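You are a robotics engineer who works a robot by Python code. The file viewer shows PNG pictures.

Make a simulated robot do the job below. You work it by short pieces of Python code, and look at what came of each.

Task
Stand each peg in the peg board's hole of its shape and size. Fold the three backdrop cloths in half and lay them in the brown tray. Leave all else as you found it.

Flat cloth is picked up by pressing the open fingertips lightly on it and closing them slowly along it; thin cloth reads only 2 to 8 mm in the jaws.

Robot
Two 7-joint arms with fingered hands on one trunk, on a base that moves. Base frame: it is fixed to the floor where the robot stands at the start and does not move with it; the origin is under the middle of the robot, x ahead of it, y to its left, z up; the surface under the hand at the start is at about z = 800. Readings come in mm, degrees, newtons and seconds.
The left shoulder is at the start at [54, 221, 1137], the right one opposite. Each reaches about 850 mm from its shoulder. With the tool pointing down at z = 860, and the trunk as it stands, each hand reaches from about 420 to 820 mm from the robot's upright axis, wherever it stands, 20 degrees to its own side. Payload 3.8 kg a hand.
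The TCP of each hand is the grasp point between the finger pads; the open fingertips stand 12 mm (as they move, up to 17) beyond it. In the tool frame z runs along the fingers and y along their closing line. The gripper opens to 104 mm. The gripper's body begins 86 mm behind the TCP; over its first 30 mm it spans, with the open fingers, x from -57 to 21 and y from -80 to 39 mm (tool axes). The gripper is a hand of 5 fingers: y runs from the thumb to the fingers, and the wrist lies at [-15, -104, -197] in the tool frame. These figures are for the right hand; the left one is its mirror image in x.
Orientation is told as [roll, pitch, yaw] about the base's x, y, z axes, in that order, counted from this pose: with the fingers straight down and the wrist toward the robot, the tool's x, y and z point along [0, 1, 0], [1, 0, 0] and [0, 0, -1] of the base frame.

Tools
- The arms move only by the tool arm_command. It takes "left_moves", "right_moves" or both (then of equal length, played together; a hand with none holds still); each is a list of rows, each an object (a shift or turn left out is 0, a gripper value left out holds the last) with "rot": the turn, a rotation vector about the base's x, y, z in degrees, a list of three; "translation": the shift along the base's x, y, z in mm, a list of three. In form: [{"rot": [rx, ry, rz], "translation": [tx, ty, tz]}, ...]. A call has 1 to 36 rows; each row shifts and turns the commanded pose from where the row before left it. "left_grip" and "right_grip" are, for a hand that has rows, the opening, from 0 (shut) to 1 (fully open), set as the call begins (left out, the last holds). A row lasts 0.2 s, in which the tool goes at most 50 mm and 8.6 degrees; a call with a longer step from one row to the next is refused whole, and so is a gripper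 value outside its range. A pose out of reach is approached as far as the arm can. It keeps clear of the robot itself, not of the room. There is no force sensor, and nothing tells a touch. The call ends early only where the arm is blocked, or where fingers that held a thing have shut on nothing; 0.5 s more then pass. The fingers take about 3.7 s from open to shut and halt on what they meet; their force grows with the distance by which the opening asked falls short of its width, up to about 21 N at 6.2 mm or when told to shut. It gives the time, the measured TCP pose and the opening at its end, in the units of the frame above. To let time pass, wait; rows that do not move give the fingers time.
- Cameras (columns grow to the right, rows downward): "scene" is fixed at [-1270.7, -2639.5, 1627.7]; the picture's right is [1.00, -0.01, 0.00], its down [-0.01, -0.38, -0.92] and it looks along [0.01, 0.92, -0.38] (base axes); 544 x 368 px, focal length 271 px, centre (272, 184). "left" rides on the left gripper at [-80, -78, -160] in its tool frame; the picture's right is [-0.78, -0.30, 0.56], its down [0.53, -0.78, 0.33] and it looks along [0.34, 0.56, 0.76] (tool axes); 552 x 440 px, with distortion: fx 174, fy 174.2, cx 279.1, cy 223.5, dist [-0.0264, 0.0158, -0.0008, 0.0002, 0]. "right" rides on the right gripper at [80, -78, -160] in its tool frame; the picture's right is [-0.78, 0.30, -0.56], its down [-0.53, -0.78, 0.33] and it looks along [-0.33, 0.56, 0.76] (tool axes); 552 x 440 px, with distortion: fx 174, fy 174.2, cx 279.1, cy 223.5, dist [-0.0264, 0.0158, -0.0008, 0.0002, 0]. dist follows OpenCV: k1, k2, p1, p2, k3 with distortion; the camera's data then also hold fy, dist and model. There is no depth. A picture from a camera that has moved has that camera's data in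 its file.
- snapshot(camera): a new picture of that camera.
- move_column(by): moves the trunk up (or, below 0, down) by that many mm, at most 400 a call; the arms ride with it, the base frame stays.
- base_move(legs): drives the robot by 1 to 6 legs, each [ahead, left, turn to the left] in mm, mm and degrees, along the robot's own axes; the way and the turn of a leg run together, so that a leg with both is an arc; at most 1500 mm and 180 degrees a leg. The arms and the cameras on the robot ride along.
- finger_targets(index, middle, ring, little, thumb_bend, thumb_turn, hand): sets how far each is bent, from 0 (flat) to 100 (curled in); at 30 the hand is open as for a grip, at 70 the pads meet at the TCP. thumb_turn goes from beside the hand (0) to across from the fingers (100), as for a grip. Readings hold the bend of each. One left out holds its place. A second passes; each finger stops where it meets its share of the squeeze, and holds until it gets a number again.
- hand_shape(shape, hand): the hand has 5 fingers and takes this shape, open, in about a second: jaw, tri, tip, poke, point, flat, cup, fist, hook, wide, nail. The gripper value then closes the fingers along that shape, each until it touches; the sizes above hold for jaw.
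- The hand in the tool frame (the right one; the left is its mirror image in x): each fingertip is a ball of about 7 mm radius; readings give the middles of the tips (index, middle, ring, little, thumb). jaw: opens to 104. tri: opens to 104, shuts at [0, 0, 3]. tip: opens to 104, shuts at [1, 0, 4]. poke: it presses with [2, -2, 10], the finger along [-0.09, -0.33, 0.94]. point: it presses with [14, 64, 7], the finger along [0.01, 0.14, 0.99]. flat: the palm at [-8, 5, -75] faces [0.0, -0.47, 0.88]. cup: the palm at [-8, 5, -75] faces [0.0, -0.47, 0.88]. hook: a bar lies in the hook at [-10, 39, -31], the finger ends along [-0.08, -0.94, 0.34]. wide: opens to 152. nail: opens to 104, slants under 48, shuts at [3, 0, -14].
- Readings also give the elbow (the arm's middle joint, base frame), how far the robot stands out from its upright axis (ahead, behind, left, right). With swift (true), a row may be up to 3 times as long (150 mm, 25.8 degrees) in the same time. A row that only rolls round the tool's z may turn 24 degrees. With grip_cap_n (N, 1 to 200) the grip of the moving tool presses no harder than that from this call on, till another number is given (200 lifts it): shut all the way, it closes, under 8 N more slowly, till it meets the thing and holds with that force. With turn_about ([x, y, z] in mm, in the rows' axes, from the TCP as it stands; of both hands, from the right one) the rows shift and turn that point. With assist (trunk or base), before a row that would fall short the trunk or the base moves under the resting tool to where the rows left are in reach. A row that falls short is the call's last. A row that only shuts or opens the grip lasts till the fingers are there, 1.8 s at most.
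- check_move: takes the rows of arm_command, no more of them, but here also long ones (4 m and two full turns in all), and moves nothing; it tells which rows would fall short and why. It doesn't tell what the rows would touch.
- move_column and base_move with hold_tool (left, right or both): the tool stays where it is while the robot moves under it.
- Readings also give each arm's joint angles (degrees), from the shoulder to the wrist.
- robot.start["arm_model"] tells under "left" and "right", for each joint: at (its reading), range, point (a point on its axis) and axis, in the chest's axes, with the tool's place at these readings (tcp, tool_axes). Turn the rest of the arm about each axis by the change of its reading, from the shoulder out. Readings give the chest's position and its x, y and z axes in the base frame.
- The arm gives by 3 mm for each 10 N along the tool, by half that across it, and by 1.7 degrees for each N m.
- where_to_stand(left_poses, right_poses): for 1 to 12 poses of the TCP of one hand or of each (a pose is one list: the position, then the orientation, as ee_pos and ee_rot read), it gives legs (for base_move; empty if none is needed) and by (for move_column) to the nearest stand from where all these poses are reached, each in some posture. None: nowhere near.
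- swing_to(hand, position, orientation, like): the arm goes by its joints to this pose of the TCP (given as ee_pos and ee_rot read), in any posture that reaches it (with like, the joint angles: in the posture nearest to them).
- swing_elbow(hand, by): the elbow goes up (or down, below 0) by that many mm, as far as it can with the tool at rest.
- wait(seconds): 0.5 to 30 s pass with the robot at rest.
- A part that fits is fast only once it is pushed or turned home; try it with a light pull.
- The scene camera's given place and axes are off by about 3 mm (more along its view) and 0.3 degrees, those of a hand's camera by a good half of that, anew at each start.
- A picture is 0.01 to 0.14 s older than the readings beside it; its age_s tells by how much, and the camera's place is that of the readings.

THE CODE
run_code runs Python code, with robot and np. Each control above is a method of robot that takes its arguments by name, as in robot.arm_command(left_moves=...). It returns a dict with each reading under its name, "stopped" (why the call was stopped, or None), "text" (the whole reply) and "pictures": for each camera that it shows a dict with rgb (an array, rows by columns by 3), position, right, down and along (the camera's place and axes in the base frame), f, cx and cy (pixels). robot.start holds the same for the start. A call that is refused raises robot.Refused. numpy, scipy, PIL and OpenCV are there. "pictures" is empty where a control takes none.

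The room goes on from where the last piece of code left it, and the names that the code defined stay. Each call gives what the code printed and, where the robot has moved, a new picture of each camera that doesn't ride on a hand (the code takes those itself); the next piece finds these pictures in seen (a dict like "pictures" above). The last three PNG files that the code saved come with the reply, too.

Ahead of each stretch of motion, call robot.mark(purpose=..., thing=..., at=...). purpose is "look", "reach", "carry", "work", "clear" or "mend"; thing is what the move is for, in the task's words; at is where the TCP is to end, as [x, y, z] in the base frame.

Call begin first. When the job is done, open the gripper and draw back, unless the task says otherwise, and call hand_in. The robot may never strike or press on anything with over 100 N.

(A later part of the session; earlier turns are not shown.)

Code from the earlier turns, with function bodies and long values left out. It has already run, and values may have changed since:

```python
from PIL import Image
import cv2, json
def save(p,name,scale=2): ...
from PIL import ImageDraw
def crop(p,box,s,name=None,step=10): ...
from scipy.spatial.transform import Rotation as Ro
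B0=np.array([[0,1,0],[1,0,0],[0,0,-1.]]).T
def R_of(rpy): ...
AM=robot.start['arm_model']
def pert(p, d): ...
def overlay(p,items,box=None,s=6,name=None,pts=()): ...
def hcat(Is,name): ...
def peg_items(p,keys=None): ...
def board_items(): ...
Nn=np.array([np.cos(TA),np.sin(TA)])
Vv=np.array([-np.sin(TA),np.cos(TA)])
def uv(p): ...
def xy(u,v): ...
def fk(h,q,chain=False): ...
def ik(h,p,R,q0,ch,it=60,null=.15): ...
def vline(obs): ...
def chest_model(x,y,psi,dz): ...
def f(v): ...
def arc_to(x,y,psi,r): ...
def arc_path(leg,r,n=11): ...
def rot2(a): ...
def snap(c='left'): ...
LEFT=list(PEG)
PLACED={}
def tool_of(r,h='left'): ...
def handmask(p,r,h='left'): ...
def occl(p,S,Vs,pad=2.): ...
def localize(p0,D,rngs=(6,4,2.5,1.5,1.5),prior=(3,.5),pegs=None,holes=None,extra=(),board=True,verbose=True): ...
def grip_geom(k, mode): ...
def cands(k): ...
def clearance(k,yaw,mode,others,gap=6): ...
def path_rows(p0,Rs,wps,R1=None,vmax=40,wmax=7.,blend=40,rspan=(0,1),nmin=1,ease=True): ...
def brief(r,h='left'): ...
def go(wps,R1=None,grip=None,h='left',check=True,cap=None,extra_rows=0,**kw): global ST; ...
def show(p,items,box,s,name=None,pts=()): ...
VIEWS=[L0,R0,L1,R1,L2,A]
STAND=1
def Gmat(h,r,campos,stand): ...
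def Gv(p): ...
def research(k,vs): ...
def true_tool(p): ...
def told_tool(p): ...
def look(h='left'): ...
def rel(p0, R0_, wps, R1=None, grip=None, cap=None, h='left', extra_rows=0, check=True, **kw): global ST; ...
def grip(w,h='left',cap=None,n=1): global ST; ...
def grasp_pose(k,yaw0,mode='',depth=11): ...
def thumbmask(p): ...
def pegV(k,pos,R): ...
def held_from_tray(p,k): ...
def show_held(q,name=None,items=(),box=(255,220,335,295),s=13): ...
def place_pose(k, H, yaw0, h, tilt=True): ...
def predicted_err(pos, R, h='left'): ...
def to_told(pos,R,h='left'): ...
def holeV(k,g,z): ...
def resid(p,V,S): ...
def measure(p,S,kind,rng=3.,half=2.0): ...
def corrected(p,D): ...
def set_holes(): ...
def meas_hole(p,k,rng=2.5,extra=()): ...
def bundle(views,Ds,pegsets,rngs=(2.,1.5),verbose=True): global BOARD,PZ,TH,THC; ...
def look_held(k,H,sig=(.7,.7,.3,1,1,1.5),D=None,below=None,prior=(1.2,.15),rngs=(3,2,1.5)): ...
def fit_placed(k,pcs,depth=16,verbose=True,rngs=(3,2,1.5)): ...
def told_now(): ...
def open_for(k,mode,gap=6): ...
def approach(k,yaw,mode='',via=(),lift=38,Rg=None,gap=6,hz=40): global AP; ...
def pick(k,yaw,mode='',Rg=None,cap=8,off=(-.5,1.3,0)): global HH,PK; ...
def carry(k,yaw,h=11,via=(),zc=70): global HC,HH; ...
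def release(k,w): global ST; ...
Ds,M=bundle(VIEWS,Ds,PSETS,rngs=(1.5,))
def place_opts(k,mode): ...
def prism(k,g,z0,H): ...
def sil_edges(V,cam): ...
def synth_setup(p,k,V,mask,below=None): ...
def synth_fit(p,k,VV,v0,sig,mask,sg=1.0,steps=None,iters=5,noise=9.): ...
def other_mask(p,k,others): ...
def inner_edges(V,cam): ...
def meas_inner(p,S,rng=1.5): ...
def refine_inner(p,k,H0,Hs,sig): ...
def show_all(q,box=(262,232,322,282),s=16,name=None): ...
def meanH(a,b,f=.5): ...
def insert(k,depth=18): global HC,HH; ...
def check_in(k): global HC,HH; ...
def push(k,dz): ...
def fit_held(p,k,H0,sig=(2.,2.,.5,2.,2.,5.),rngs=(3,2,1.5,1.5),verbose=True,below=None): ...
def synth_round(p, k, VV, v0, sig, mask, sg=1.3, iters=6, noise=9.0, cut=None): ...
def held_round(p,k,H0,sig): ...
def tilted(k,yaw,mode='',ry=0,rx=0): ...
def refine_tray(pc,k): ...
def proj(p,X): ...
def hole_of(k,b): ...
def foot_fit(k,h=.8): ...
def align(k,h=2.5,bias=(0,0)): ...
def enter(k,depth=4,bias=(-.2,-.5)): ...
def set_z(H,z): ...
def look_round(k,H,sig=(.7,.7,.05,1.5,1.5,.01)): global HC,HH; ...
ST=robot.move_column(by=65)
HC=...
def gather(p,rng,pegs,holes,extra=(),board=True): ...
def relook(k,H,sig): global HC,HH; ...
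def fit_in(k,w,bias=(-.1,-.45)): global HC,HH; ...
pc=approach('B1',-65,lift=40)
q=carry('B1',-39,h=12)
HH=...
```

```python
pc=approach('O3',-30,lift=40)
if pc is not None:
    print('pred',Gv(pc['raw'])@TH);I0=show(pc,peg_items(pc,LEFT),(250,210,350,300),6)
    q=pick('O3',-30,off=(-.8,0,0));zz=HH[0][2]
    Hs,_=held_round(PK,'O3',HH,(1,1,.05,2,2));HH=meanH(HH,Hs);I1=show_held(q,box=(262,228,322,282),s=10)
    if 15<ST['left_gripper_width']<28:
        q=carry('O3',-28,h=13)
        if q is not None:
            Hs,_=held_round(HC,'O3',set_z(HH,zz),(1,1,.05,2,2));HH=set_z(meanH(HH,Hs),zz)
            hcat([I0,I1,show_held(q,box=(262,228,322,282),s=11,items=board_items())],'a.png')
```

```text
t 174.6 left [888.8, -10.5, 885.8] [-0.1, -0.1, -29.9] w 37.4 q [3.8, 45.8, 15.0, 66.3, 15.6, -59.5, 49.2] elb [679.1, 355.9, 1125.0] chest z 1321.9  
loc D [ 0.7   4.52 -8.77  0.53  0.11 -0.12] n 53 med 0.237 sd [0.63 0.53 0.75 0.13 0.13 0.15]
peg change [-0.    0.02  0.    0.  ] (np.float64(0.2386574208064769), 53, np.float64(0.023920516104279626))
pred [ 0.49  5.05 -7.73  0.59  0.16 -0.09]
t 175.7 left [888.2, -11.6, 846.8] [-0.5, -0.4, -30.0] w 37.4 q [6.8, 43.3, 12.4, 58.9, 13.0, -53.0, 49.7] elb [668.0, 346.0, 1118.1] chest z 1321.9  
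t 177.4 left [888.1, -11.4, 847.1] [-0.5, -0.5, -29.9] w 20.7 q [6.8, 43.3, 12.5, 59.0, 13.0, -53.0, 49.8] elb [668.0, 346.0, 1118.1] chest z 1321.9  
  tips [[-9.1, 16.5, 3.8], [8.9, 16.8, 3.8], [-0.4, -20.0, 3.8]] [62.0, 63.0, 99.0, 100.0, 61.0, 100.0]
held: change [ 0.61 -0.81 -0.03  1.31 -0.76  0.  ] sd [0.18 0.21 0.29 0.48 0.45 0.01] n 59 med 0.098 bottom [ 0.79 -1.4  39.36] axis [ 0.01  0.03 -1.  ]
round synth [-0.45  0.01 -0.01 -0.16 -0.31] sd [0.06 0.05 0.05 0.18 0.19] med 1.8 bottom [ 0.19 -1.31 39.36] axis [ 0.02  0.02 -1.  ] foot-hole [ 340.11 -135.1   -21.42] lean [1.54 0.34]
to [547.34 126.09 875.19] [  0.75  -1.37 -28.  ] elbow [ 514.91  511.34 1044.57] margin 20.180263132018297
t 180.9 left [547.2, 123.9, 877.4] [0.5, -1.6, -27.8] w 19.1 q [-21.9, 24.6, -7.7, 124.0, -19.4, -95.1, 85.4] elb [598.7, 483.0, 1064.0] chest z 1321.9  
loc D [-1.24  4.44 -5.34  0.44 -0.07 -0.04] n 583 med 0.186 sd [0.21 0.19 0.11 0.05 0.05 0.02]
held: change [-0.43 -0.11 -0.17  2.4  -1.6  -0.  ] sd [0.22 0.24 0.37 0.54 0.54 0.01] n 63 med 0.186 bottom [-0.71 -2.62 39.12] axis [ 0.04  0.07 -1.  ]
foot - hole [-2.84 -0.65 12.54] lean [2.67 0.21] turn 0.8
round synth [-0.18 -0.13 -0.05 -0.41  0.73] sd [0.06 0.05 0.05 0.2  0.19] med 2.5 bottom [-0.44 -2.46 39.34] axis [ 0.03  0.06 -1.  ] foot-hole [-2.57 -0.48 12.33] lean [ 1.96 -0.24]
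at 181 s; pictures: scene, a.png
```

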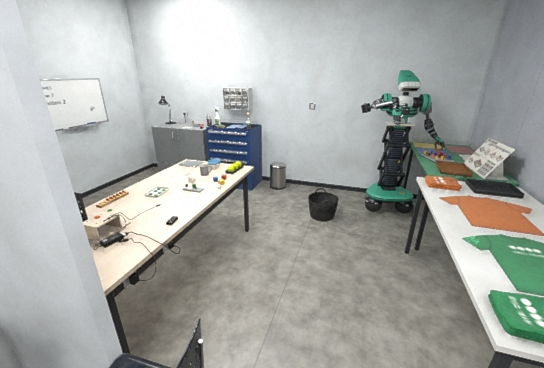

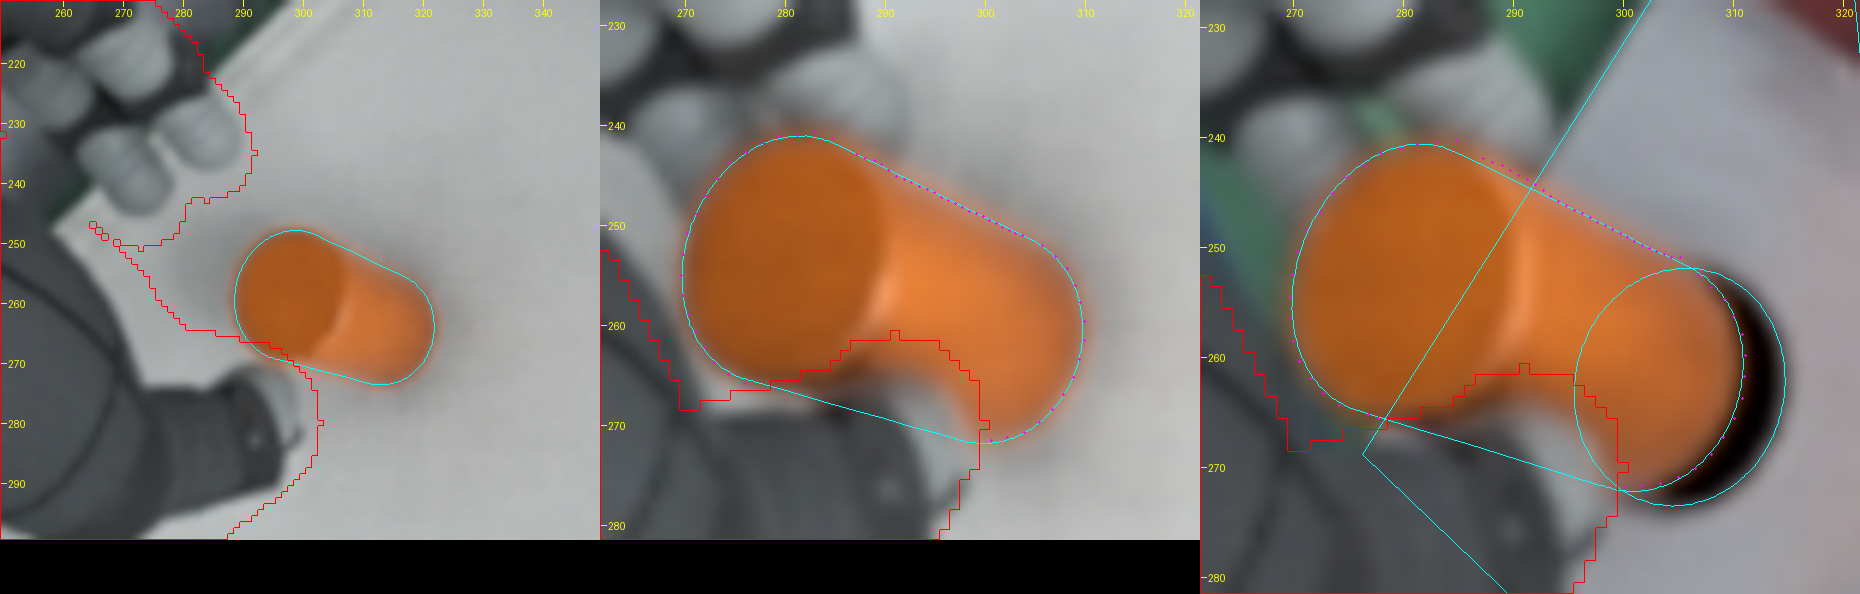

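```python
HH=set_z(HH,39.9)
print(fit_in('O3',39,bias=(-.3,-.4)))
```

```text
t 181.9 left [547.9, 124.1, 868.0] [1.7, -3.8, -27.9] w 19.1 q [-21.4, 24.4, -9.9, 121.8, -22.6, -94.8, 86.6] elb [596.9, 482.1, 1061.9] chest z 1321.9  
loc D [-1.73  4.41 -5.21  0.47 -0.15 -0.03] n 569 med 0.154 sd [0.15 0.15 0.1  0.04 0.04 0.02]
held: change [ 0.27  0.26 -0.   -0.14 -0.39 -0.  ] sd [0.14 0.14 0.05 0.49 0.47 0.01] n 62 med 0.123 bottom [-0.23 -1.96 39.89] axis [ 0.04  0.06 -1.  ]
foot - hole [0.34 0.04 2.61] lean [-0.16  0.37] turn 0.7
round synth [ 0.04 -0.02 -0.02  0.44 -0.39] sd [0.06 0.06 0.05 0.24 0.23] med 2.4 bottom [-0.46 -2.51 39.86] axis [ 0.04  0.07 -1.  ] foot-hole [-0.25  0.1   2.6 ] lean [0.35 0.1 ]
=> foot-hole [0.06 0.07 2.58] lean [0.09 0.23]
enter: shift [-0.55 -0.15  0.  ]
t 183.2 left [547.1, 123.7, 861.0] [1.7, -3.7, -27.9] w 19.1 q [-21.2, 24.1, -10.2, 120.5, -22.9, -93.9, 87.0] elb [595.1, 481.1, 1061.9] chest z 1321.9  
loc D [-1.89  4.27 -5.21  0.51 -0.27 -0.02] n 588 med 0.14 sd [0.16 0.16 0.1  0.05 0.05 0.02]
held: change [-0.29 -0.18 -0.41 -0.48 -0.32 -0.  ] sd [0.41 0.49 0.8  1.16 1.05 0.01] n 43 med 0.198 bottom [-0.78 -2.18 39.5 ] axis [ 0.05  0.06 -1.  ]
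foot - hole [-0.96 -0.6  -3.78] lean [-0.22  0.62] turn 0.7
hand short by -0.2
t 184.3 left [546.8, 123.7, 849.3] [1.6, -3.8, -27.9] w 19.9 q [-21.1, 23.6, -10.7, 118.4, -23.6, -92.1, 88.0] elb [592.2, 482.0, 1061.0] chest z 1322.0  
loc D [-1.74  4.17 -5.32  0.54 -0.26 -0.01] n 608 med 0.131 sd [0.14 0.14 0.09 0.04 0.04 0.02]
held: change [-0.21  0.01 -1.05 -0.87 -0.61 -0.  ] sd [0.41 0.48 0.77 1.16 1.14 0.01] n 37 med 0.163 bottom [-1.28 -1.74 38.46] axis [ 0.06  0.04 -1.  ]
foot - hole [ -0.93  -1.3  -14.26] lean [-0.77  1.66] turn 0.7
t 185.3 left [546.8, 123.8, 848.0] [1.7, -3.8, -27.9] w 33.1 q [-21.1, 23.6, -10.8, 118.2, -23.6, -92.0, 88.1] elb [592.1, 482.0, 1060.2] chest z 1321.9  
loc D [-1.74  4.02 -5.18  0.56 -0.27 -0.01] n 614 med 0.133 sd [0.13 0.14 0.09 0.04 0.05 0.02]
O3 depth 15.1 +- 0.8 off [ 0.05 -0.29] rot [ 0.27 -0.18  0.42] n 46 med 0.33
True
at 185 s; pictures: scene, a.png
```

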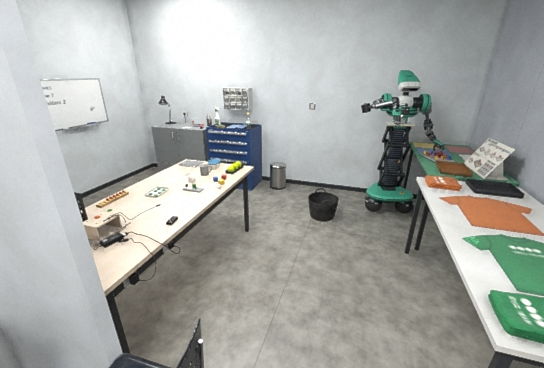

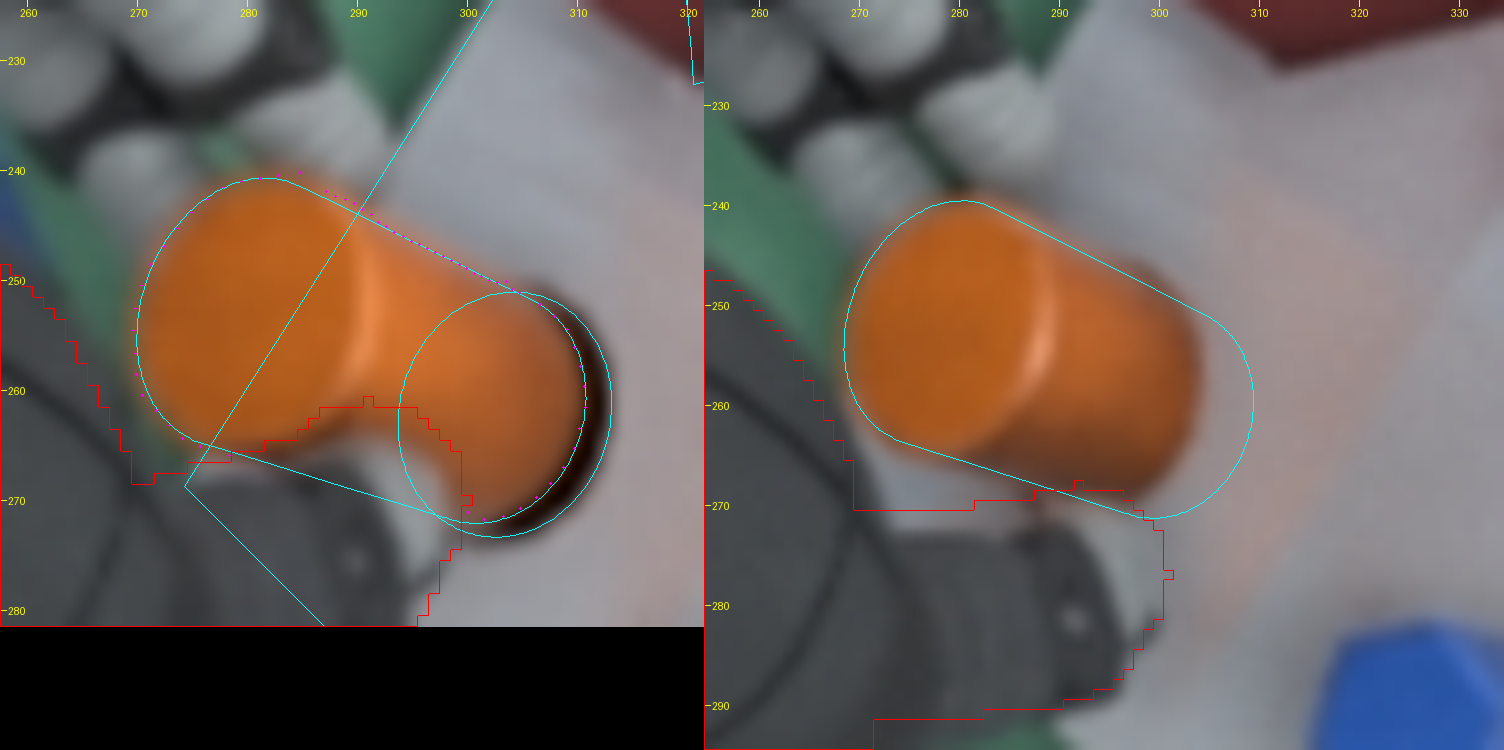

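```python
robot.mark(purpose='clear',thing='peg board',at=[530,140,960])
t,R=told_now();rel(t,R,[t+[0,0,45],t+[-15,15,120]],R_of((0,0,-28)),blend=25,vmax=30)
p=look();pc=localize(p,Gv(p)@TH,rngs=(3,2,1.5),prior=(1.2,.15),pegs=[]);PB=pc
for k in PLACED:fit_placed(k,[pc])
overlay(pc,[(V,sil_edges(V,pc['position'])) for V in PLACED.values()],(270,150,480,380),5,'a.png')
def topuv(p,z,ur,vr,s=1.0,grid=50,name=None):
    us=np.arange(ur[1],ur[0],-1/s);vs_=np.arange(vr[1],vr[0],-1/s);V_,U_=np.meshgrid(vs_,us)
    X=np.concatenate([U_[...,None]*Nn+V_[...,None]*Vv,np.full(U_.shape+(1,),z)],-1);q=proj(p,X).astype(np.float32)
    I=Image.fromarray(cv2.remap(p['rgb'],q[...,0],q[...,1],cv2.INTER_CUBIC))
    if grid:
        d=ImageDraw.Draw(I,'RGBA')
        for x in range(int(np.ceil(ur[0]/grid))*grid,int(ur[1])+1,grid):
            v=(ur[1]-x)*s;d.line([(0,v),(I.width,v)],fill=(255,255,255,45));d.text((2,v),str(x),fill=(255,255,0,255))
        for y in range(int(np.ceil(vr[0]/grid))*grid,int(vr[1])+1,grid):
            u=(vr[1]-y)*s;d.line([(u,0),(u,I.height)],fill=(255,255,255,45));d.text((u,2),str(y),fill=(255,255,0,255))
    if name:I.save(name)
    return I
vs=[pert(p_,d) for p_,d in zip(VIEWS,Ds)]
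hcat([topuv(vs[2],799,(250,1000),(300,980),1.2),topuv(vs[3],799,(250,1000),(300,980),1.2)],'b.png')
hcat([topuv(vs[4],825,(250,750),(-420,80),1.6),topuv(vs[3],825,(250,750),(-420,80),1.6)],'c.png')
```

```text
t 187.0 left [531.8, 139.4, 968.7] [-0.4, 0.0, -28.0] w 37.4 q [-20.4, 24.9, -4.8, 139.6, -16.6, -109.9, 78.6] elb [600.0, 475.3, 1063.1] chest z 1321.8  
loc D [-0.43  3.92 -5.2   0.4   0.14 -0.03] n 514 med 0.172 sd [0.41 0.39 0.21 0.07 0.07 0.02]
R2 depth 16.9 +- 1.7 off [0.42 0.26] rot [-0.23  0.37 -0.96] n 40 med 0.04
R3 depth 17.2 +- 1.5 off [0.1  0.21] rot [-0.91  0.04 -0.52] n 39 med 0.08
Y1 depth 17.4 +- 1.2 off [ 0.38 -0.14] rot [ 0.31  0.58 -0.05] n 63 med 0.11
Y2 depth 17.4 +- 1.2 off [0.49 0.15] rot [-0.05  0.3   1.74] n 39 med 0.12
O1 depth 16.0 +- 1.9 off [-0.25  0.08] rot [-0.39  1.02  0.08] n 30 med 0.11
B3 depth 17.1 +- 1.0 off [-0.02  0.06] rot [-0.3  -0.12  1.15] n 37 med 0.08
B2 depth 15.2 +- 2.4 off [-0.09  0.01] rot [-0.79  0.25 -1.64] n 25 med 0.11
R1 depth 10.9 +- 2.4 off [0.06 0.27] rot [-1.39  0.72  0.88] n 41 med 0.15
O2 depth 16.2 +- 1.4 off [-0.03 -0.02] rot [-0.57  0.51  0.06] n 28 med 0.05
Y3 depth 16.5 +- 3.6 off [0.16 0.02] rot [-0.04  1.   -0.01] n 70 med 0.06
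B1 depth 15.8 +- 2.8 off [-0.04  0.07] rot [-0.48 -0.15 -0.27] n 16 med 0.05
O3 depth 15.8 +- 1.7 off [-0.07 -0.2 ] rot [-0.   -0.44 -0.18] n 29 med 0.16
at 187 s; pictures: scene, a.png, b.png, c.png
```

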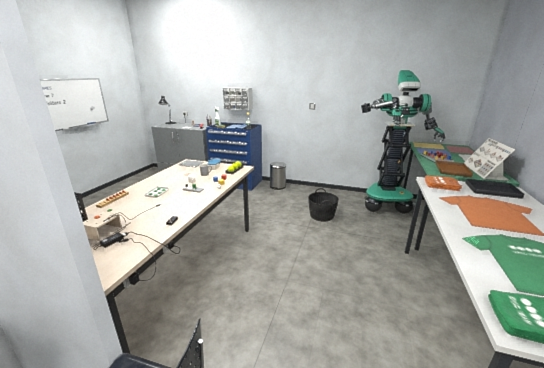

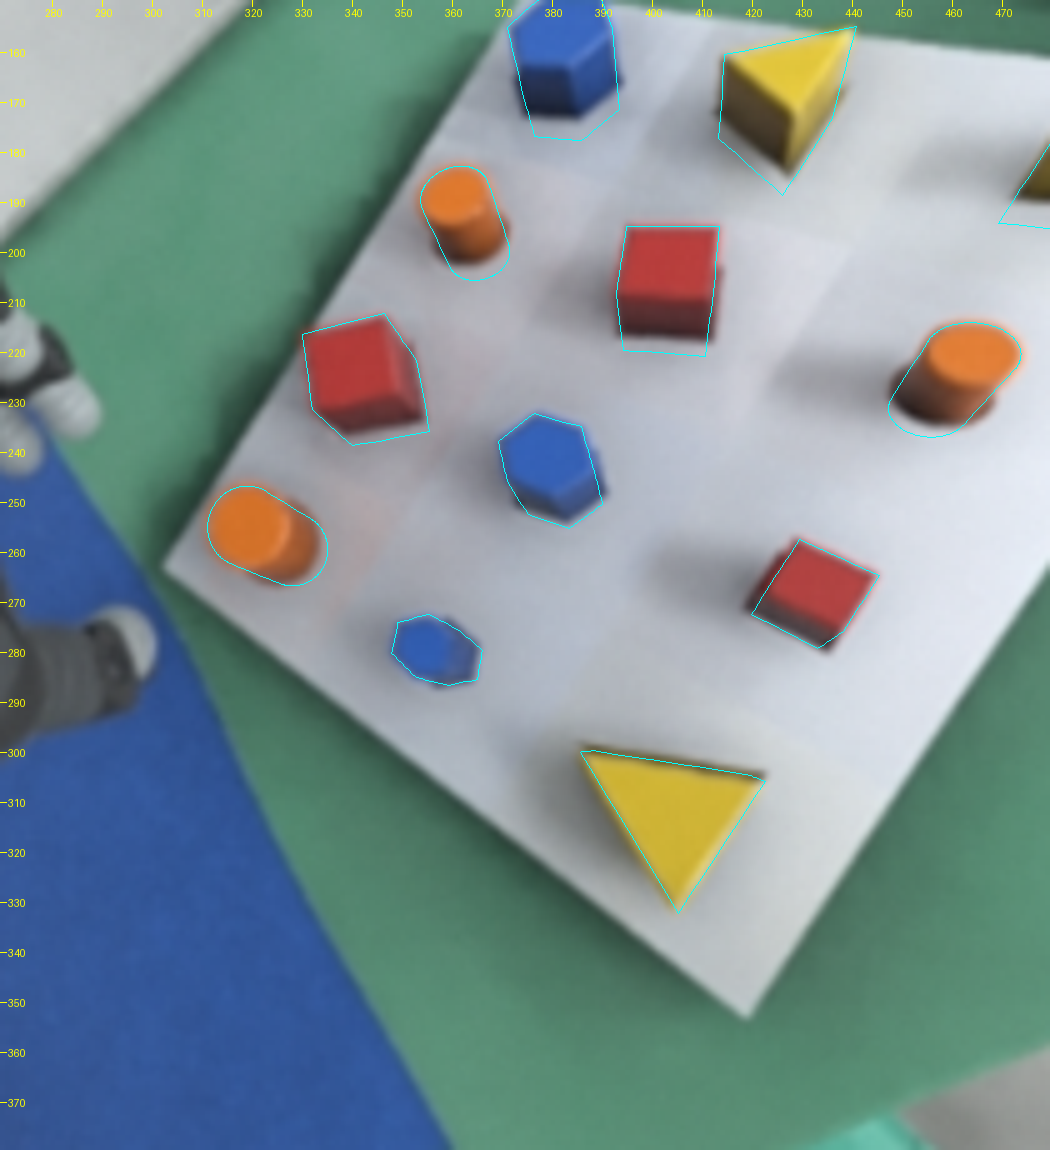

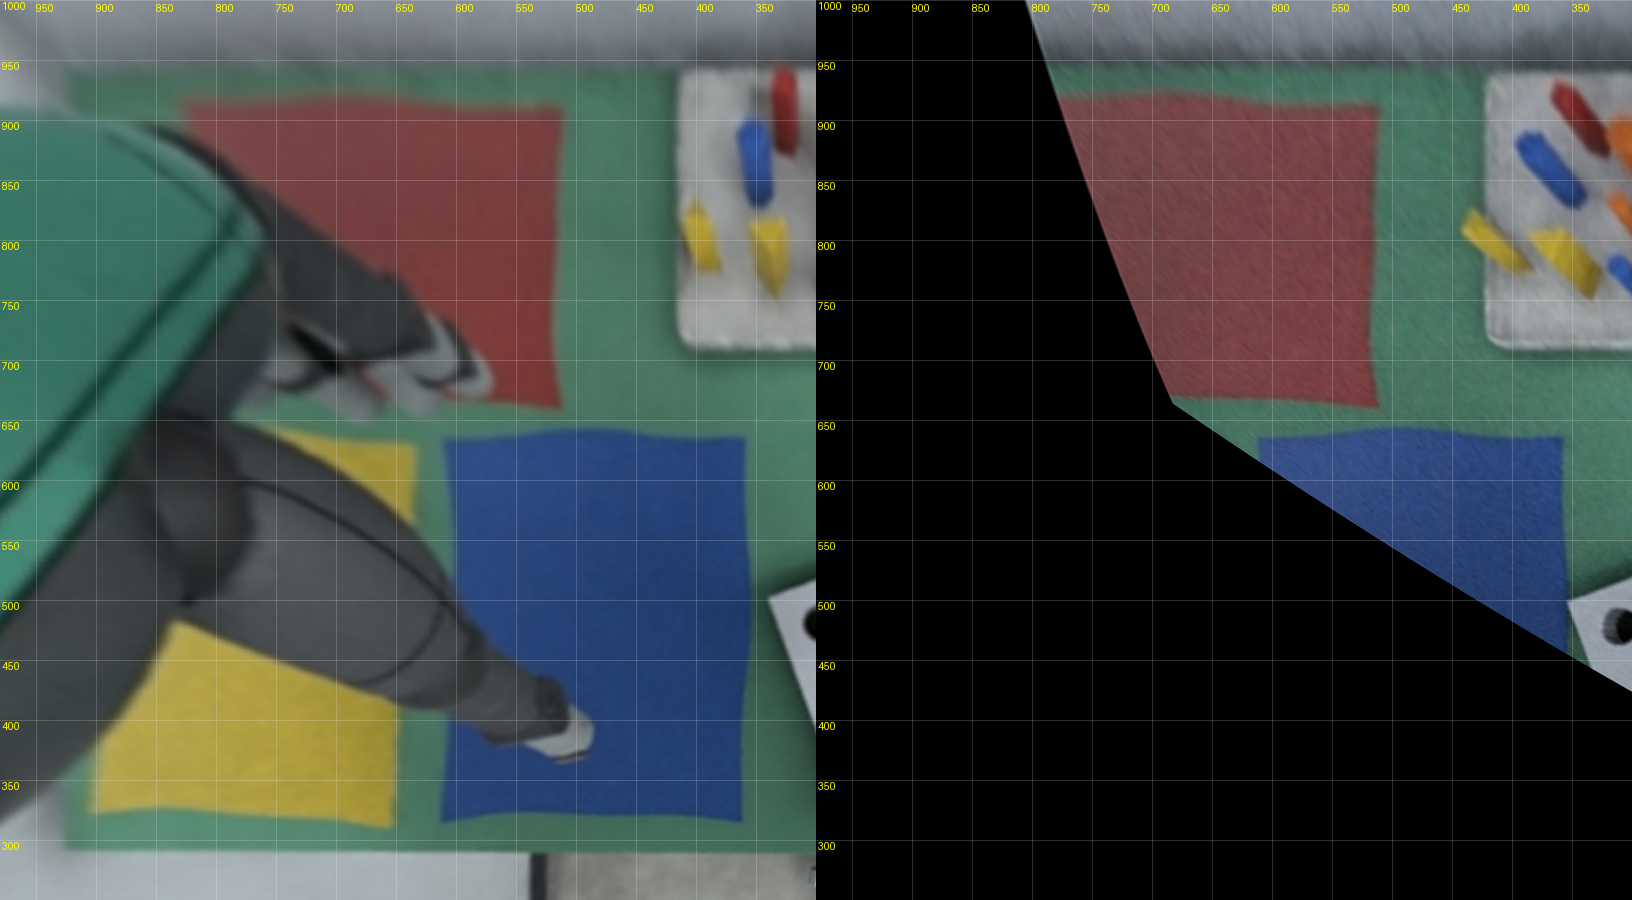

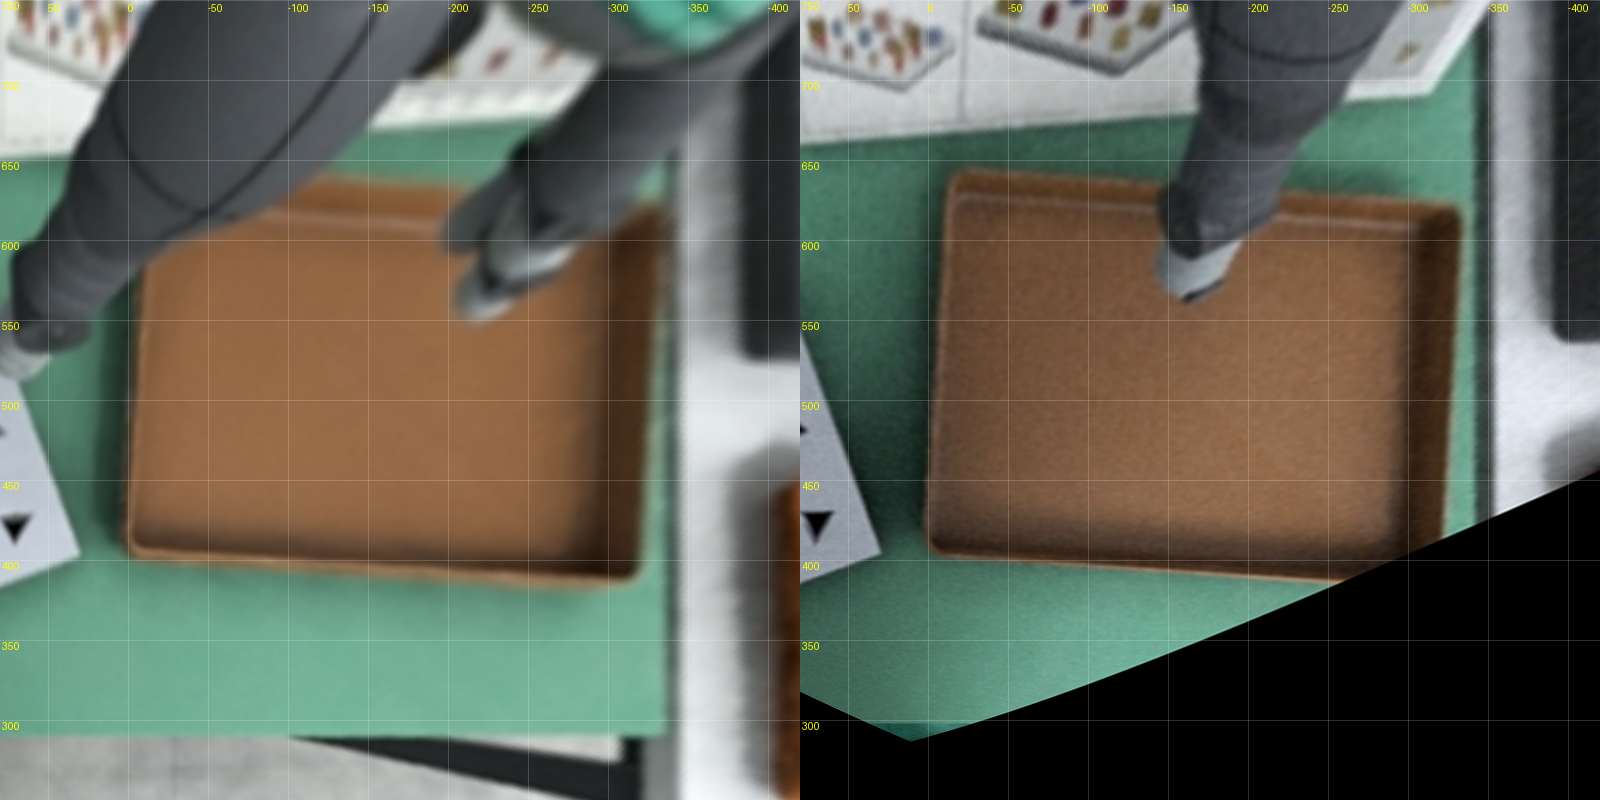

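```python
S=snap('scene');L=look('left');Rr_=look('right')
print(L.keys())
Image.fromarray(S['rgb']).resize((1632,1104),Image.BICUBIC).save('s.png')
Image.fromarray(L['rgb']).resize((1104,880),Image.BICUBIC).save('l.png')
Image.fromarray(Rr_['rgb']).resize((1104,880),Image.BICUBIC).save('r.png')
```

```text
dict_keys(['position', 'right', 'down', 'along', 'f', 'cx', 'cy', 'fy', 'dist', 'model', 'age_s', 'rgb', '_s', 'r', 'mask', 'h', 'stand', 'placed'])
at 187 s; pictures: s.png, l.png, r.png
```

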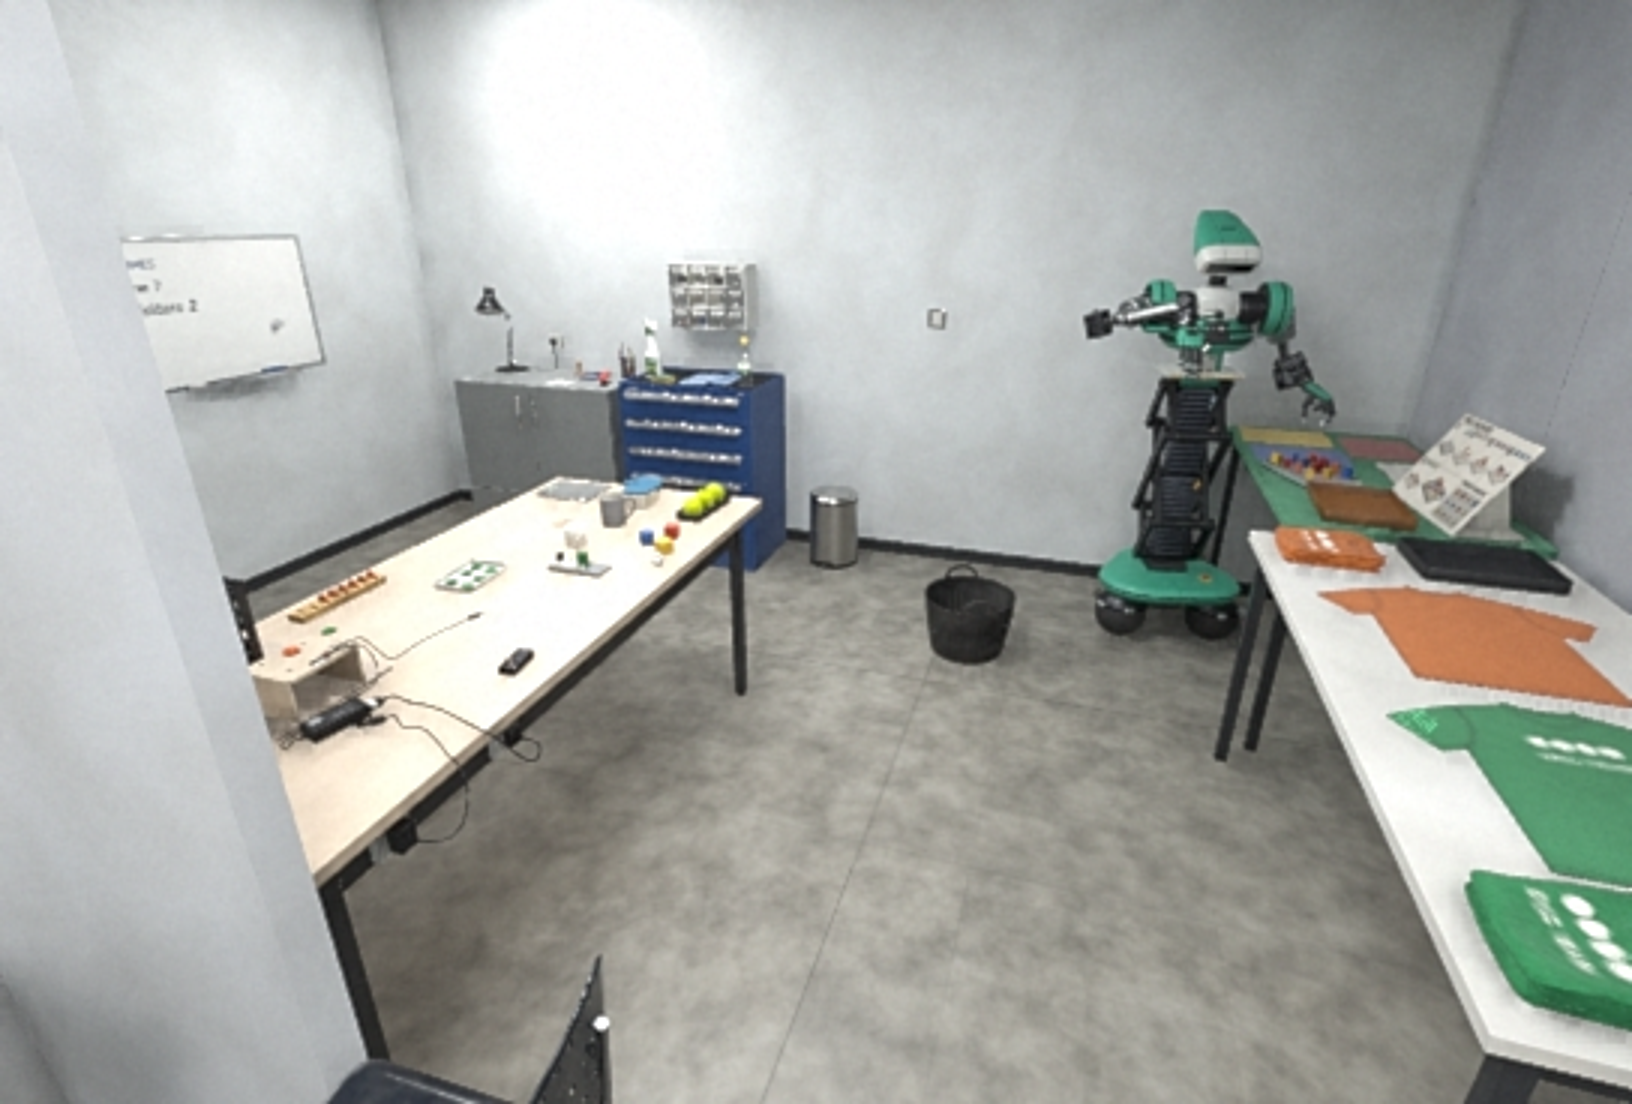

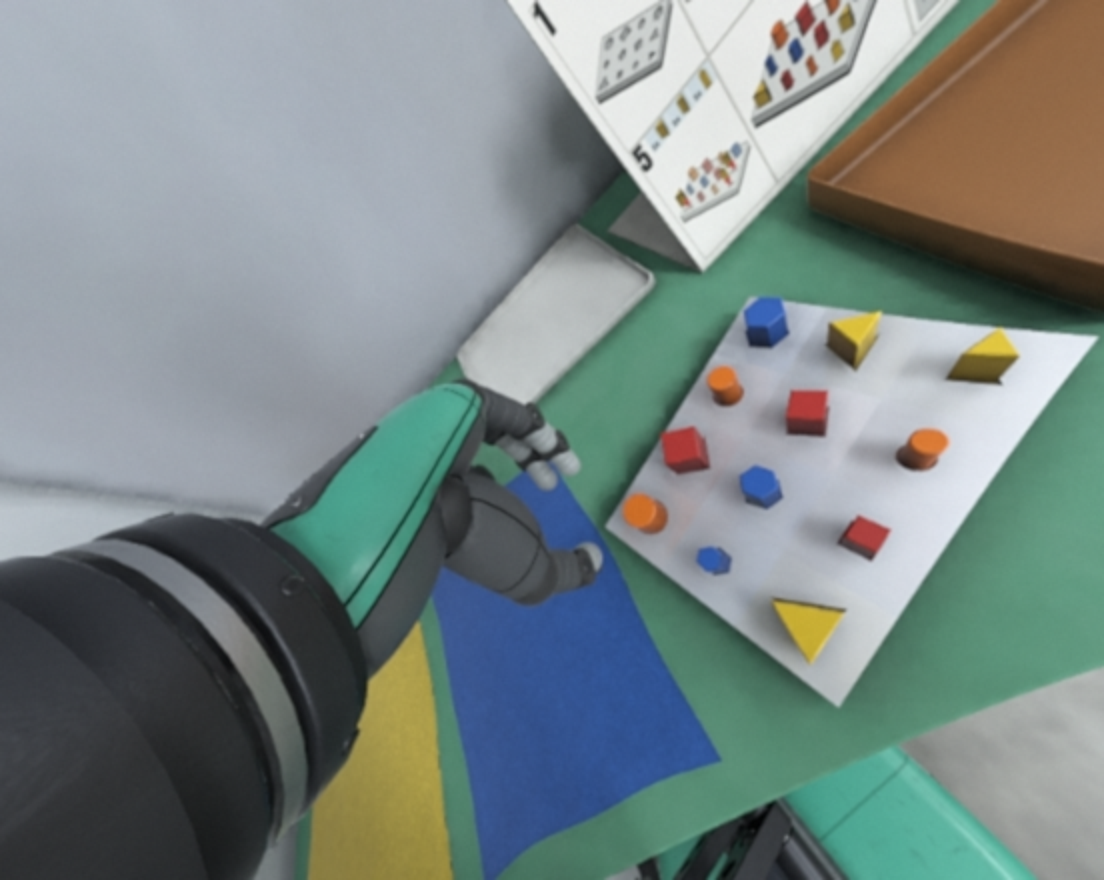

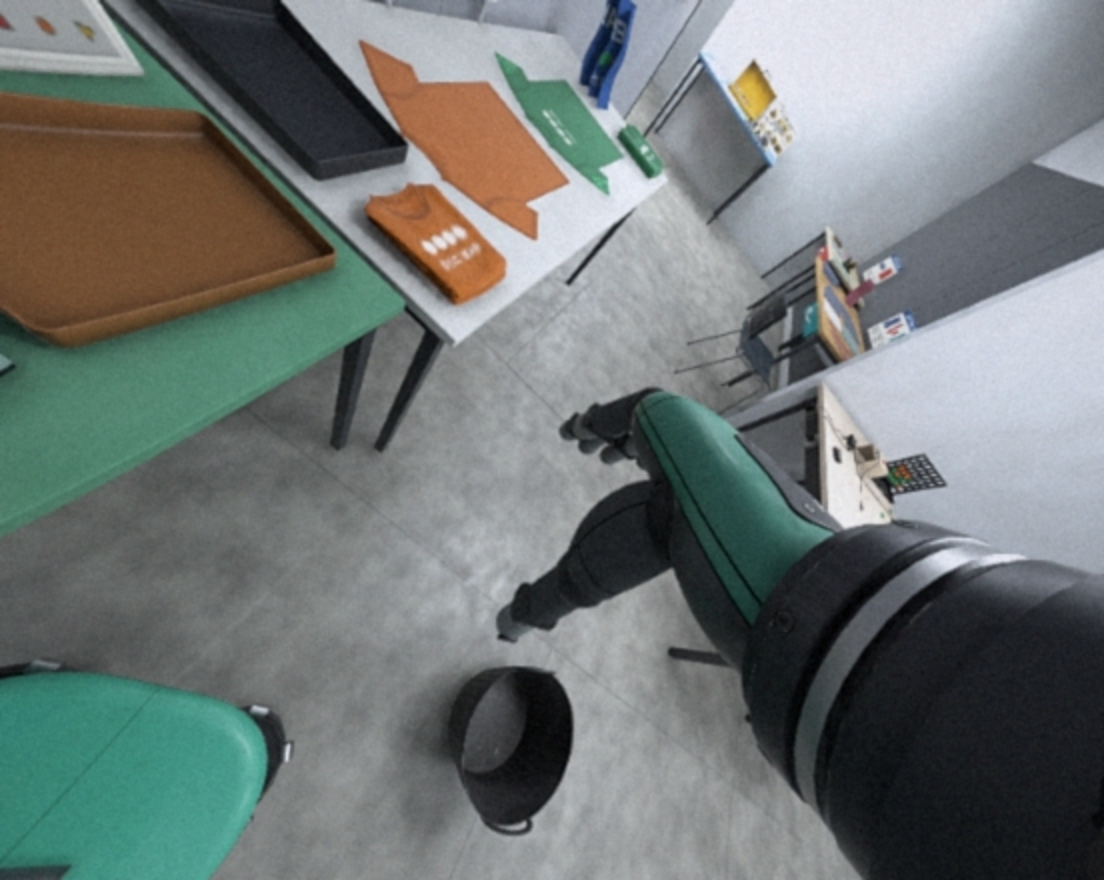

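```python
print({h:AM[h]['range'] for h in ('left','right')})
HT=float(np.degrees(np.arctan2(Nn[1],Nn[0])));print('HT',HT)
def P3(u,v,z):return np.r_[xy(u,v),z]
def Rt(yaw=0,pitch=0,roll=0):
    # table frame: yaw about z; pitch>0 = fingers point forward (wrist lower); roll>0 = wrist leans to the right (-v)
    return Ro.from_euler('z',HT+yaw,degrees=True).as_matrix()@Ro.from_euler('y',-pitch,degrees=True).as_matrix()@Ro.from_euler('x',roll,degrees=True).as_matrix()@B0
def U3(p):return np.r_[uv(np.array(p)),p[2]]
print('wrist for roll 10',U3(Rt(0,0,10)@np.array([-15,-104,-197])),'pitch 20',U3(Rt(0,20,0)@np.array([-15,-104,-197])))
def follow(h,q,seq,verbose=True):
    # seq: list of (pos,R,chest)
    out=[];p0,R0_=None,None
    for p,R,ch in seq:
        pc,Rc_=fk(h,q);pc=ch[0]+ch[1]@pc;Rc_=ch[1]@Rc_
        rv=Ro.from_matrix(R@Rc_.T).as_rotvec()
        for t in np.linspace(0,1,7)[1:]:
            q,e,el,mg=ik(h,pc+(p-pc)*t,Ro.from_rotvec(rv*t).as_matrix()@Rc_,q,ch,it=25)
        out.append((q,e,el,mg))
        if verbose:print(' ',h,U3(p).round(),'q',q.round(),'e',round(e,1),'elb',U3(el).round(),'mg',round(mg))
    return out
def stand(u,v,hd,dz):x,y=xy(u,v);return chest_model(x,y,HT+hd,dz)
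for u0,dz in ((-20,175),(-80,175),(-60,60)):
    print('u0',u0,'dz',dz)
    A=stand(u0,480,0,dz);Bc=stand(u0,-20,-10,dz)
    for h,sg,vv in(('left',-1,585),('right',1,405)):
        follow(h,np.array(ST[h+'_joint angles']),[(P3(476,vv,900),Rt(8*sg,0,10*sg),A),(P3(476,vv,808),Rt(8*sg,0,10*sg),A),(P3(476,vv,1040),Rt(8*sg,0,10*sg),A),
          (P3(595,-166-90*sg,960),Rt(8*sg-3,10,10*sg),Bc),(P3(453,-166-90*sg,820),Rt(8*sg-3,25,10*sg),Bc)])
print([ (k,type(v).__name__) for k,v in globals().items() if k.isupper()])
```

```text
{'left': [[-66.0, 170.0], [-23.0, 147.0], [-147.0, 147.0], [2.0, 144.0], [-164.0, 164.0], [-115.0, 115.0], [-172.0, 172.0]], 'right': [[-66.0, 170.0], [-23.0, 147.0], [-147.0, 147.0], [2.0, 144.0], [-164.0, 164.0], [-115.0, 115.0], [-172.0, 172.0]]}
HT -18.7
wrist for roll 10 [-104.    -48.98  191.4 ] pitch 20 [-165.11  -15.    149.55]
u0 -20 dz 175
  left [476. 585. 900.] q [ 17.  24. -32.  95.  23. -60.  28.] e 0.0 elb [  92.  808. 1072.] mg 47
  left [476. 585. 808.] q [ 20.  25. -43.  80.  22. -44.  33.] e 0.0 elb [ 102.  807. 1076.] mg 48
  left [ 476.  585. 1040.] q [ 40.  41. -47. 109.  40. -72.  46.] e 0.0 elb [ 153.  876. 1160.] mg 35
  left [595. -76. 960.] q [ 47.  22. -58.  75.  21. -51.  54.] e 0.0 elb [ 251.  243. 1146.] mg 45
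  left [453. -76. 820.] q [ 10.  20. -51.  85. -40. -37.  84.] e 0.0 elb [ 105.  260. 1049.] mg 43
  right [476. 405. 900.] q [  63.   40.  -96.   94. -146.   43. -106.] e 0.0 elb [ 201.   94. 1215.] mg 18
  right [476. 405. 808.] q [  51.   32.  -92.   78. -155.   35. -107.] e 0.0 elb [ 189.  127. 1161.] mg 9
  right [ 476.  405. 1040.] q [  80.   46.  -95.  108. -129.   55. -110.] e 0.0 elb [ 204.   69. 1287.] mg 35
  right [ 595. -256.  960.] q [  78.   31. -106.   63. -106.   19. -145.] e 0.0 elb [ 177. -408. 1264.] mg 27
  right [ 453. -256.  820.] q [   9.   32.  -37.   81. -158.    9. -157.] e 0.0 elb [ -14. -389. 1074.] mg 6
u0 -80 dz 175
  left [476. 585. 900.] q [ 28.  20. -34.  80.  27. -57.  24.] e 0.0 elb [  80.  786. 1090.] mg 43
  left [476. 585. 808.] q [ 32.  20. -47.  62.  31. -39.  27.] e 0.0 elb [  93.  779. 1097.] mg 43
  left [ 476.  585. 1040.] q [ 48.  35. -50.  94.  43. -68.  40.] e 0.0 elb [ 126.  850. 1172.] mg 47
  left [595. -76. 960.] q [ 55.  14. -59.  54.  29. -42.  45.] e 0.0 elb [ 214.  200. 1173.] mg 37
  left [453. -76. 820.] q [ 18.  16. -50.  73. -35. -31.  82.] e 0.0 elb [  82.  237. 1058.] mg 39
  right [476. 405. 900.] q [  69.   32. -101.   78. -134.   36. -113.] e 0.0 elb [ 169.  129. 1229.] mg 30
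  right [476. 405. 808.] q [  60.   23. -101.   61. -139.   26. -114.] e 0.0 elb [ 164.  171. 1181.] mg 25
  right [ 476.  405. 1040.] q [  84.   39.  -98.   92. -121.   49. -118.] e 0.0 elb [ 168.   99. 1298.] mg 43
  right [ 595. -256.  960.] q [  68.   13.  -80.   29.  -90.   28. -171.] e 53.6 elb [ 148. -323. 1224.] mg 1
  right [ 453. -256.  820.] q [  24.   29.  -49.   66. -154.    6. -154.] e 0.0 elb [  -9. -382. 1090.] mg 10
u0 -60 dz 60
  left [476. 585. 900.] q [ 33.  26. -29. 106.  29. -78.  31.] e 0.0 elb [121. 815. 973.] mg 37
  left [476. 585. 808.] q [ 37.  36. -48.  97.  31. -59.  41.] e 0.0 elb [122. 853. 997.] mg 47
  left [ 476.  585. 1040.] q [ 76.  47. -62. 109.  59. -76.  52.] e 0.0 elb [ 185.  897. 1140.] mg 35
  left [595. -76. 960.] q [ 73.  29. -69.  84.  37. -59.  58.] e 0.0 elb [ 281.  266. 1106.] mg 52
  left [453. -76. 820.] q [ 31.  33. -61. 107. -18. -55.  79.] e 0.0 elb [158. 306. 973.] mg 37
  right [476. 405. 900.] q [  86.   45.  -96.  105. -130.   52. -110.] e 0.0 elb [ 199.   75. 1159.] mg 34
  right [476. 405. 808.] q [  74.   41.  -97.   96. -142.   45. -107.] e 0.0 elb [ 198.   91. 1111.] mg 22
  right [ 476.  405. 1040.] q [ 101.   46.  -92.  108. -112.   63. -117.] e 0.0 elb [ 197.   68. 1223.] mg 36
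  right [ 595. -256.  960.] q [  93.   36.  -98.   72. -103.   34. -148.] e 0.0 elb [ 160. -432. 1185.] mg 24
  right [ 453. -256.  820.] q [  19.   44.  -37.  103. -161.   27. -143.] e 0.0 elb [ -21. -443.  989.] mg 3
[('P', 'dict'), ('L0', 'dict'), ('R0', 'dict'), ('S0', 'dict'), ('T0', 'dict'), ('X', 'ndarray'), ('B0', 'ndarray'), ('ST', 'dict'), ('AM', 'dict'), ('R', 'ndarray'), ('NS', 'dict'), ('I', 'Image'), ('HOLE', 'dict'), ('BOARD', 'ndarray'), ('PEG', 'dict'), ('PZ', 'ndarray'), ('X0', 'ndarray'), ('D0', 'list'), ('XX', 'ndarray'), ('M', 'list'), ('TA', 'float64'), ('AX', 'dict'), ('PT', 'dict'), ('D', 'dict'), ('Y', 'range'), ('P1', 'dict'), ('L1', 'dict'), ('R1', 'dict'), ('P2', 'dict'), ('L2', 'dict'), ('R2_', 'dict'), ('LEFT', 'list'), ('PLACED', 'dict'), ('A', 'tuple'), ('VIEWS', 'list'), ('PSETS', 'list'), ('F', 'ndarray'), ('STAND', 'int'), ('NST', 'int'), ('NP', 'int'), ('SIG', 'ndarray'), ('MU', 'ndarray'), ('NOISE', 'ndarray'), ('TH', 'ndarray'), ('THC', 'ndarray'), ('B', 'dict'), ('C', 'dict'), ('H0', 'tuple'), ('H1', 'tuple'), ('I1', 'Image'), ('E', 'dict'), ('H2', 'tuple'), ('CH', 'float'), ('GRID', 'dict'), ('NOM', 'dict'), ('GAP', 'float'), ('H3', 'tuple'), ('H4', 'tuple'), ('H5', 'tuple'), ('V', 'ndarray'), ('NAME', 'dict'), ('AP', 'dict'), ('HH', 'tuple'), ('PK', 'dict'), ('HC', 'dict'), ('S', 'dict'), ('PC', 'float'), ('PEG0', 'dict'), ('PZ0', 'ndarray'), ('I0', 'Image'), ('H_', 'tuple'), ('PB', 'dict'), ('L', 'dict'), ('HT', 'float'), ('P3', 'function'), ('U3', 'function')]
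at 187 s; pictures: none, as the robot has not moved
```

```python
def sweep(leg,r,pts):
    out=[]
    for c,psi in arc_path(leg,r,21):
        out.append([uv(c+rot2(psi)@np.array(p)) for p in pts])
    return np.array(out)
def local_of(r,p):x,y,psi=r['robot x, y, heading'];return rot2(-psi)@(np.array(p[:2])-[x,y])
x,y=xy(-20,435);leg=arc_to(x,y,HT,ST);print(leg)
sw=sweep(leg,ST,[(140,120),(140,-120),(-205,120),(-205,-120)]);print('scissor max u',sw[...,0].max(0))
pts=[local_of(ST,ST[k]) for k in('left_ee_pos','left_elbow','right_ee_pos','right_elbow')]+[(0,0),(-380,0)]
sw=sweep(leg,ST,pts);print('max v',sw[...,1].max(0),'end',sw[-1].round())
if sweep(leg,ST,[(140,120),(140,-120),(-205,120),(-205,-120)])[...,0].max()<275:
    robot.mark(purpose='reach',thing='blue backdrop cloth',at=[float(v) for v in P3(476,585,808)])
    ST=robot.base_move(legs=[leg]);STAND+=1;print(ST['text'])
    L=look('left');Rr_=look('right');save(L,'l.png');save(Rr_,'r.png')
```

```text
[-33.85300486892631, -150.56807812961029, 79.39999999999999]
scissor max u [236.39 120.   172.45 -63.39]
max v [754.76 811.7  227.46 246.26 521.87 895.29] end [[ 263.  755.]
 [ -79.  775.]
 [ 506.  227.]
 [ 176.  -11.]
 [ -20.  435.]
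 [-400.  435.]]
time: 190.9
left_ee_pos: [493.4, 633.4, 967.8]
left_ee_rot: [-0.3, 0.0, 51.6]
left_gripper_width: 37.4
left_shape: tri
left_bend: [54.0, 54.0, 95.0, 96.0, 55.0, 100.0]
left_fingertips: [[-8.4, 27.0, 5.3], [9.7, 26.8, 4.0], [24.4, -7.0, -55.7], [35.5, -7.5, -61.8], [-0.5, -27.5, 2.8]]
left_joint angles: [-20.3, 24.9, -4.8, 139.4, -16.6, -109.9, 78.6]
left_elbow: [174.9, 762.0, 1063.0]
right_ee_pos: [555.7, 56.2, 1167.7]
right_ee_rot: [0.0, 0.0, -18.8]
right_gripper_width: 103.7
right_shape: jaw
right_bend: [30.0, 30.0, 30.0, 30.0, 30.0, 97.0]
right_fingertips: [[6.4, 58.6, 2.5], [-11.7, 59.0, 3.6], [-28.0, 58.6, -0.2], [-42.5, 56.8, -18.2], [0.4, -58.7, 1.8]]
right_joint angles: [72.4, 55.0, -60.9, 108.4, -123.7, 81.8, -131.7]
right_elbow: [168.0, -65.0, 1276.0]
trunk travel left (down, up): [-392.0, 65.0]
robot x, y, heading: [117.8, 420.6, -17.8]
stands out: [600.0, 370.0, 410.0, 520.0]
chest position: [95.1, 428.0, 1321.6]
chest axes: [[0.9498, -0.3127, -0.0128], [0.3127, 0.9498, 0.0001], [0.0122, -0.0041, 0.9999]]
at 191 s; pictures: scene, l.png, r.png
```

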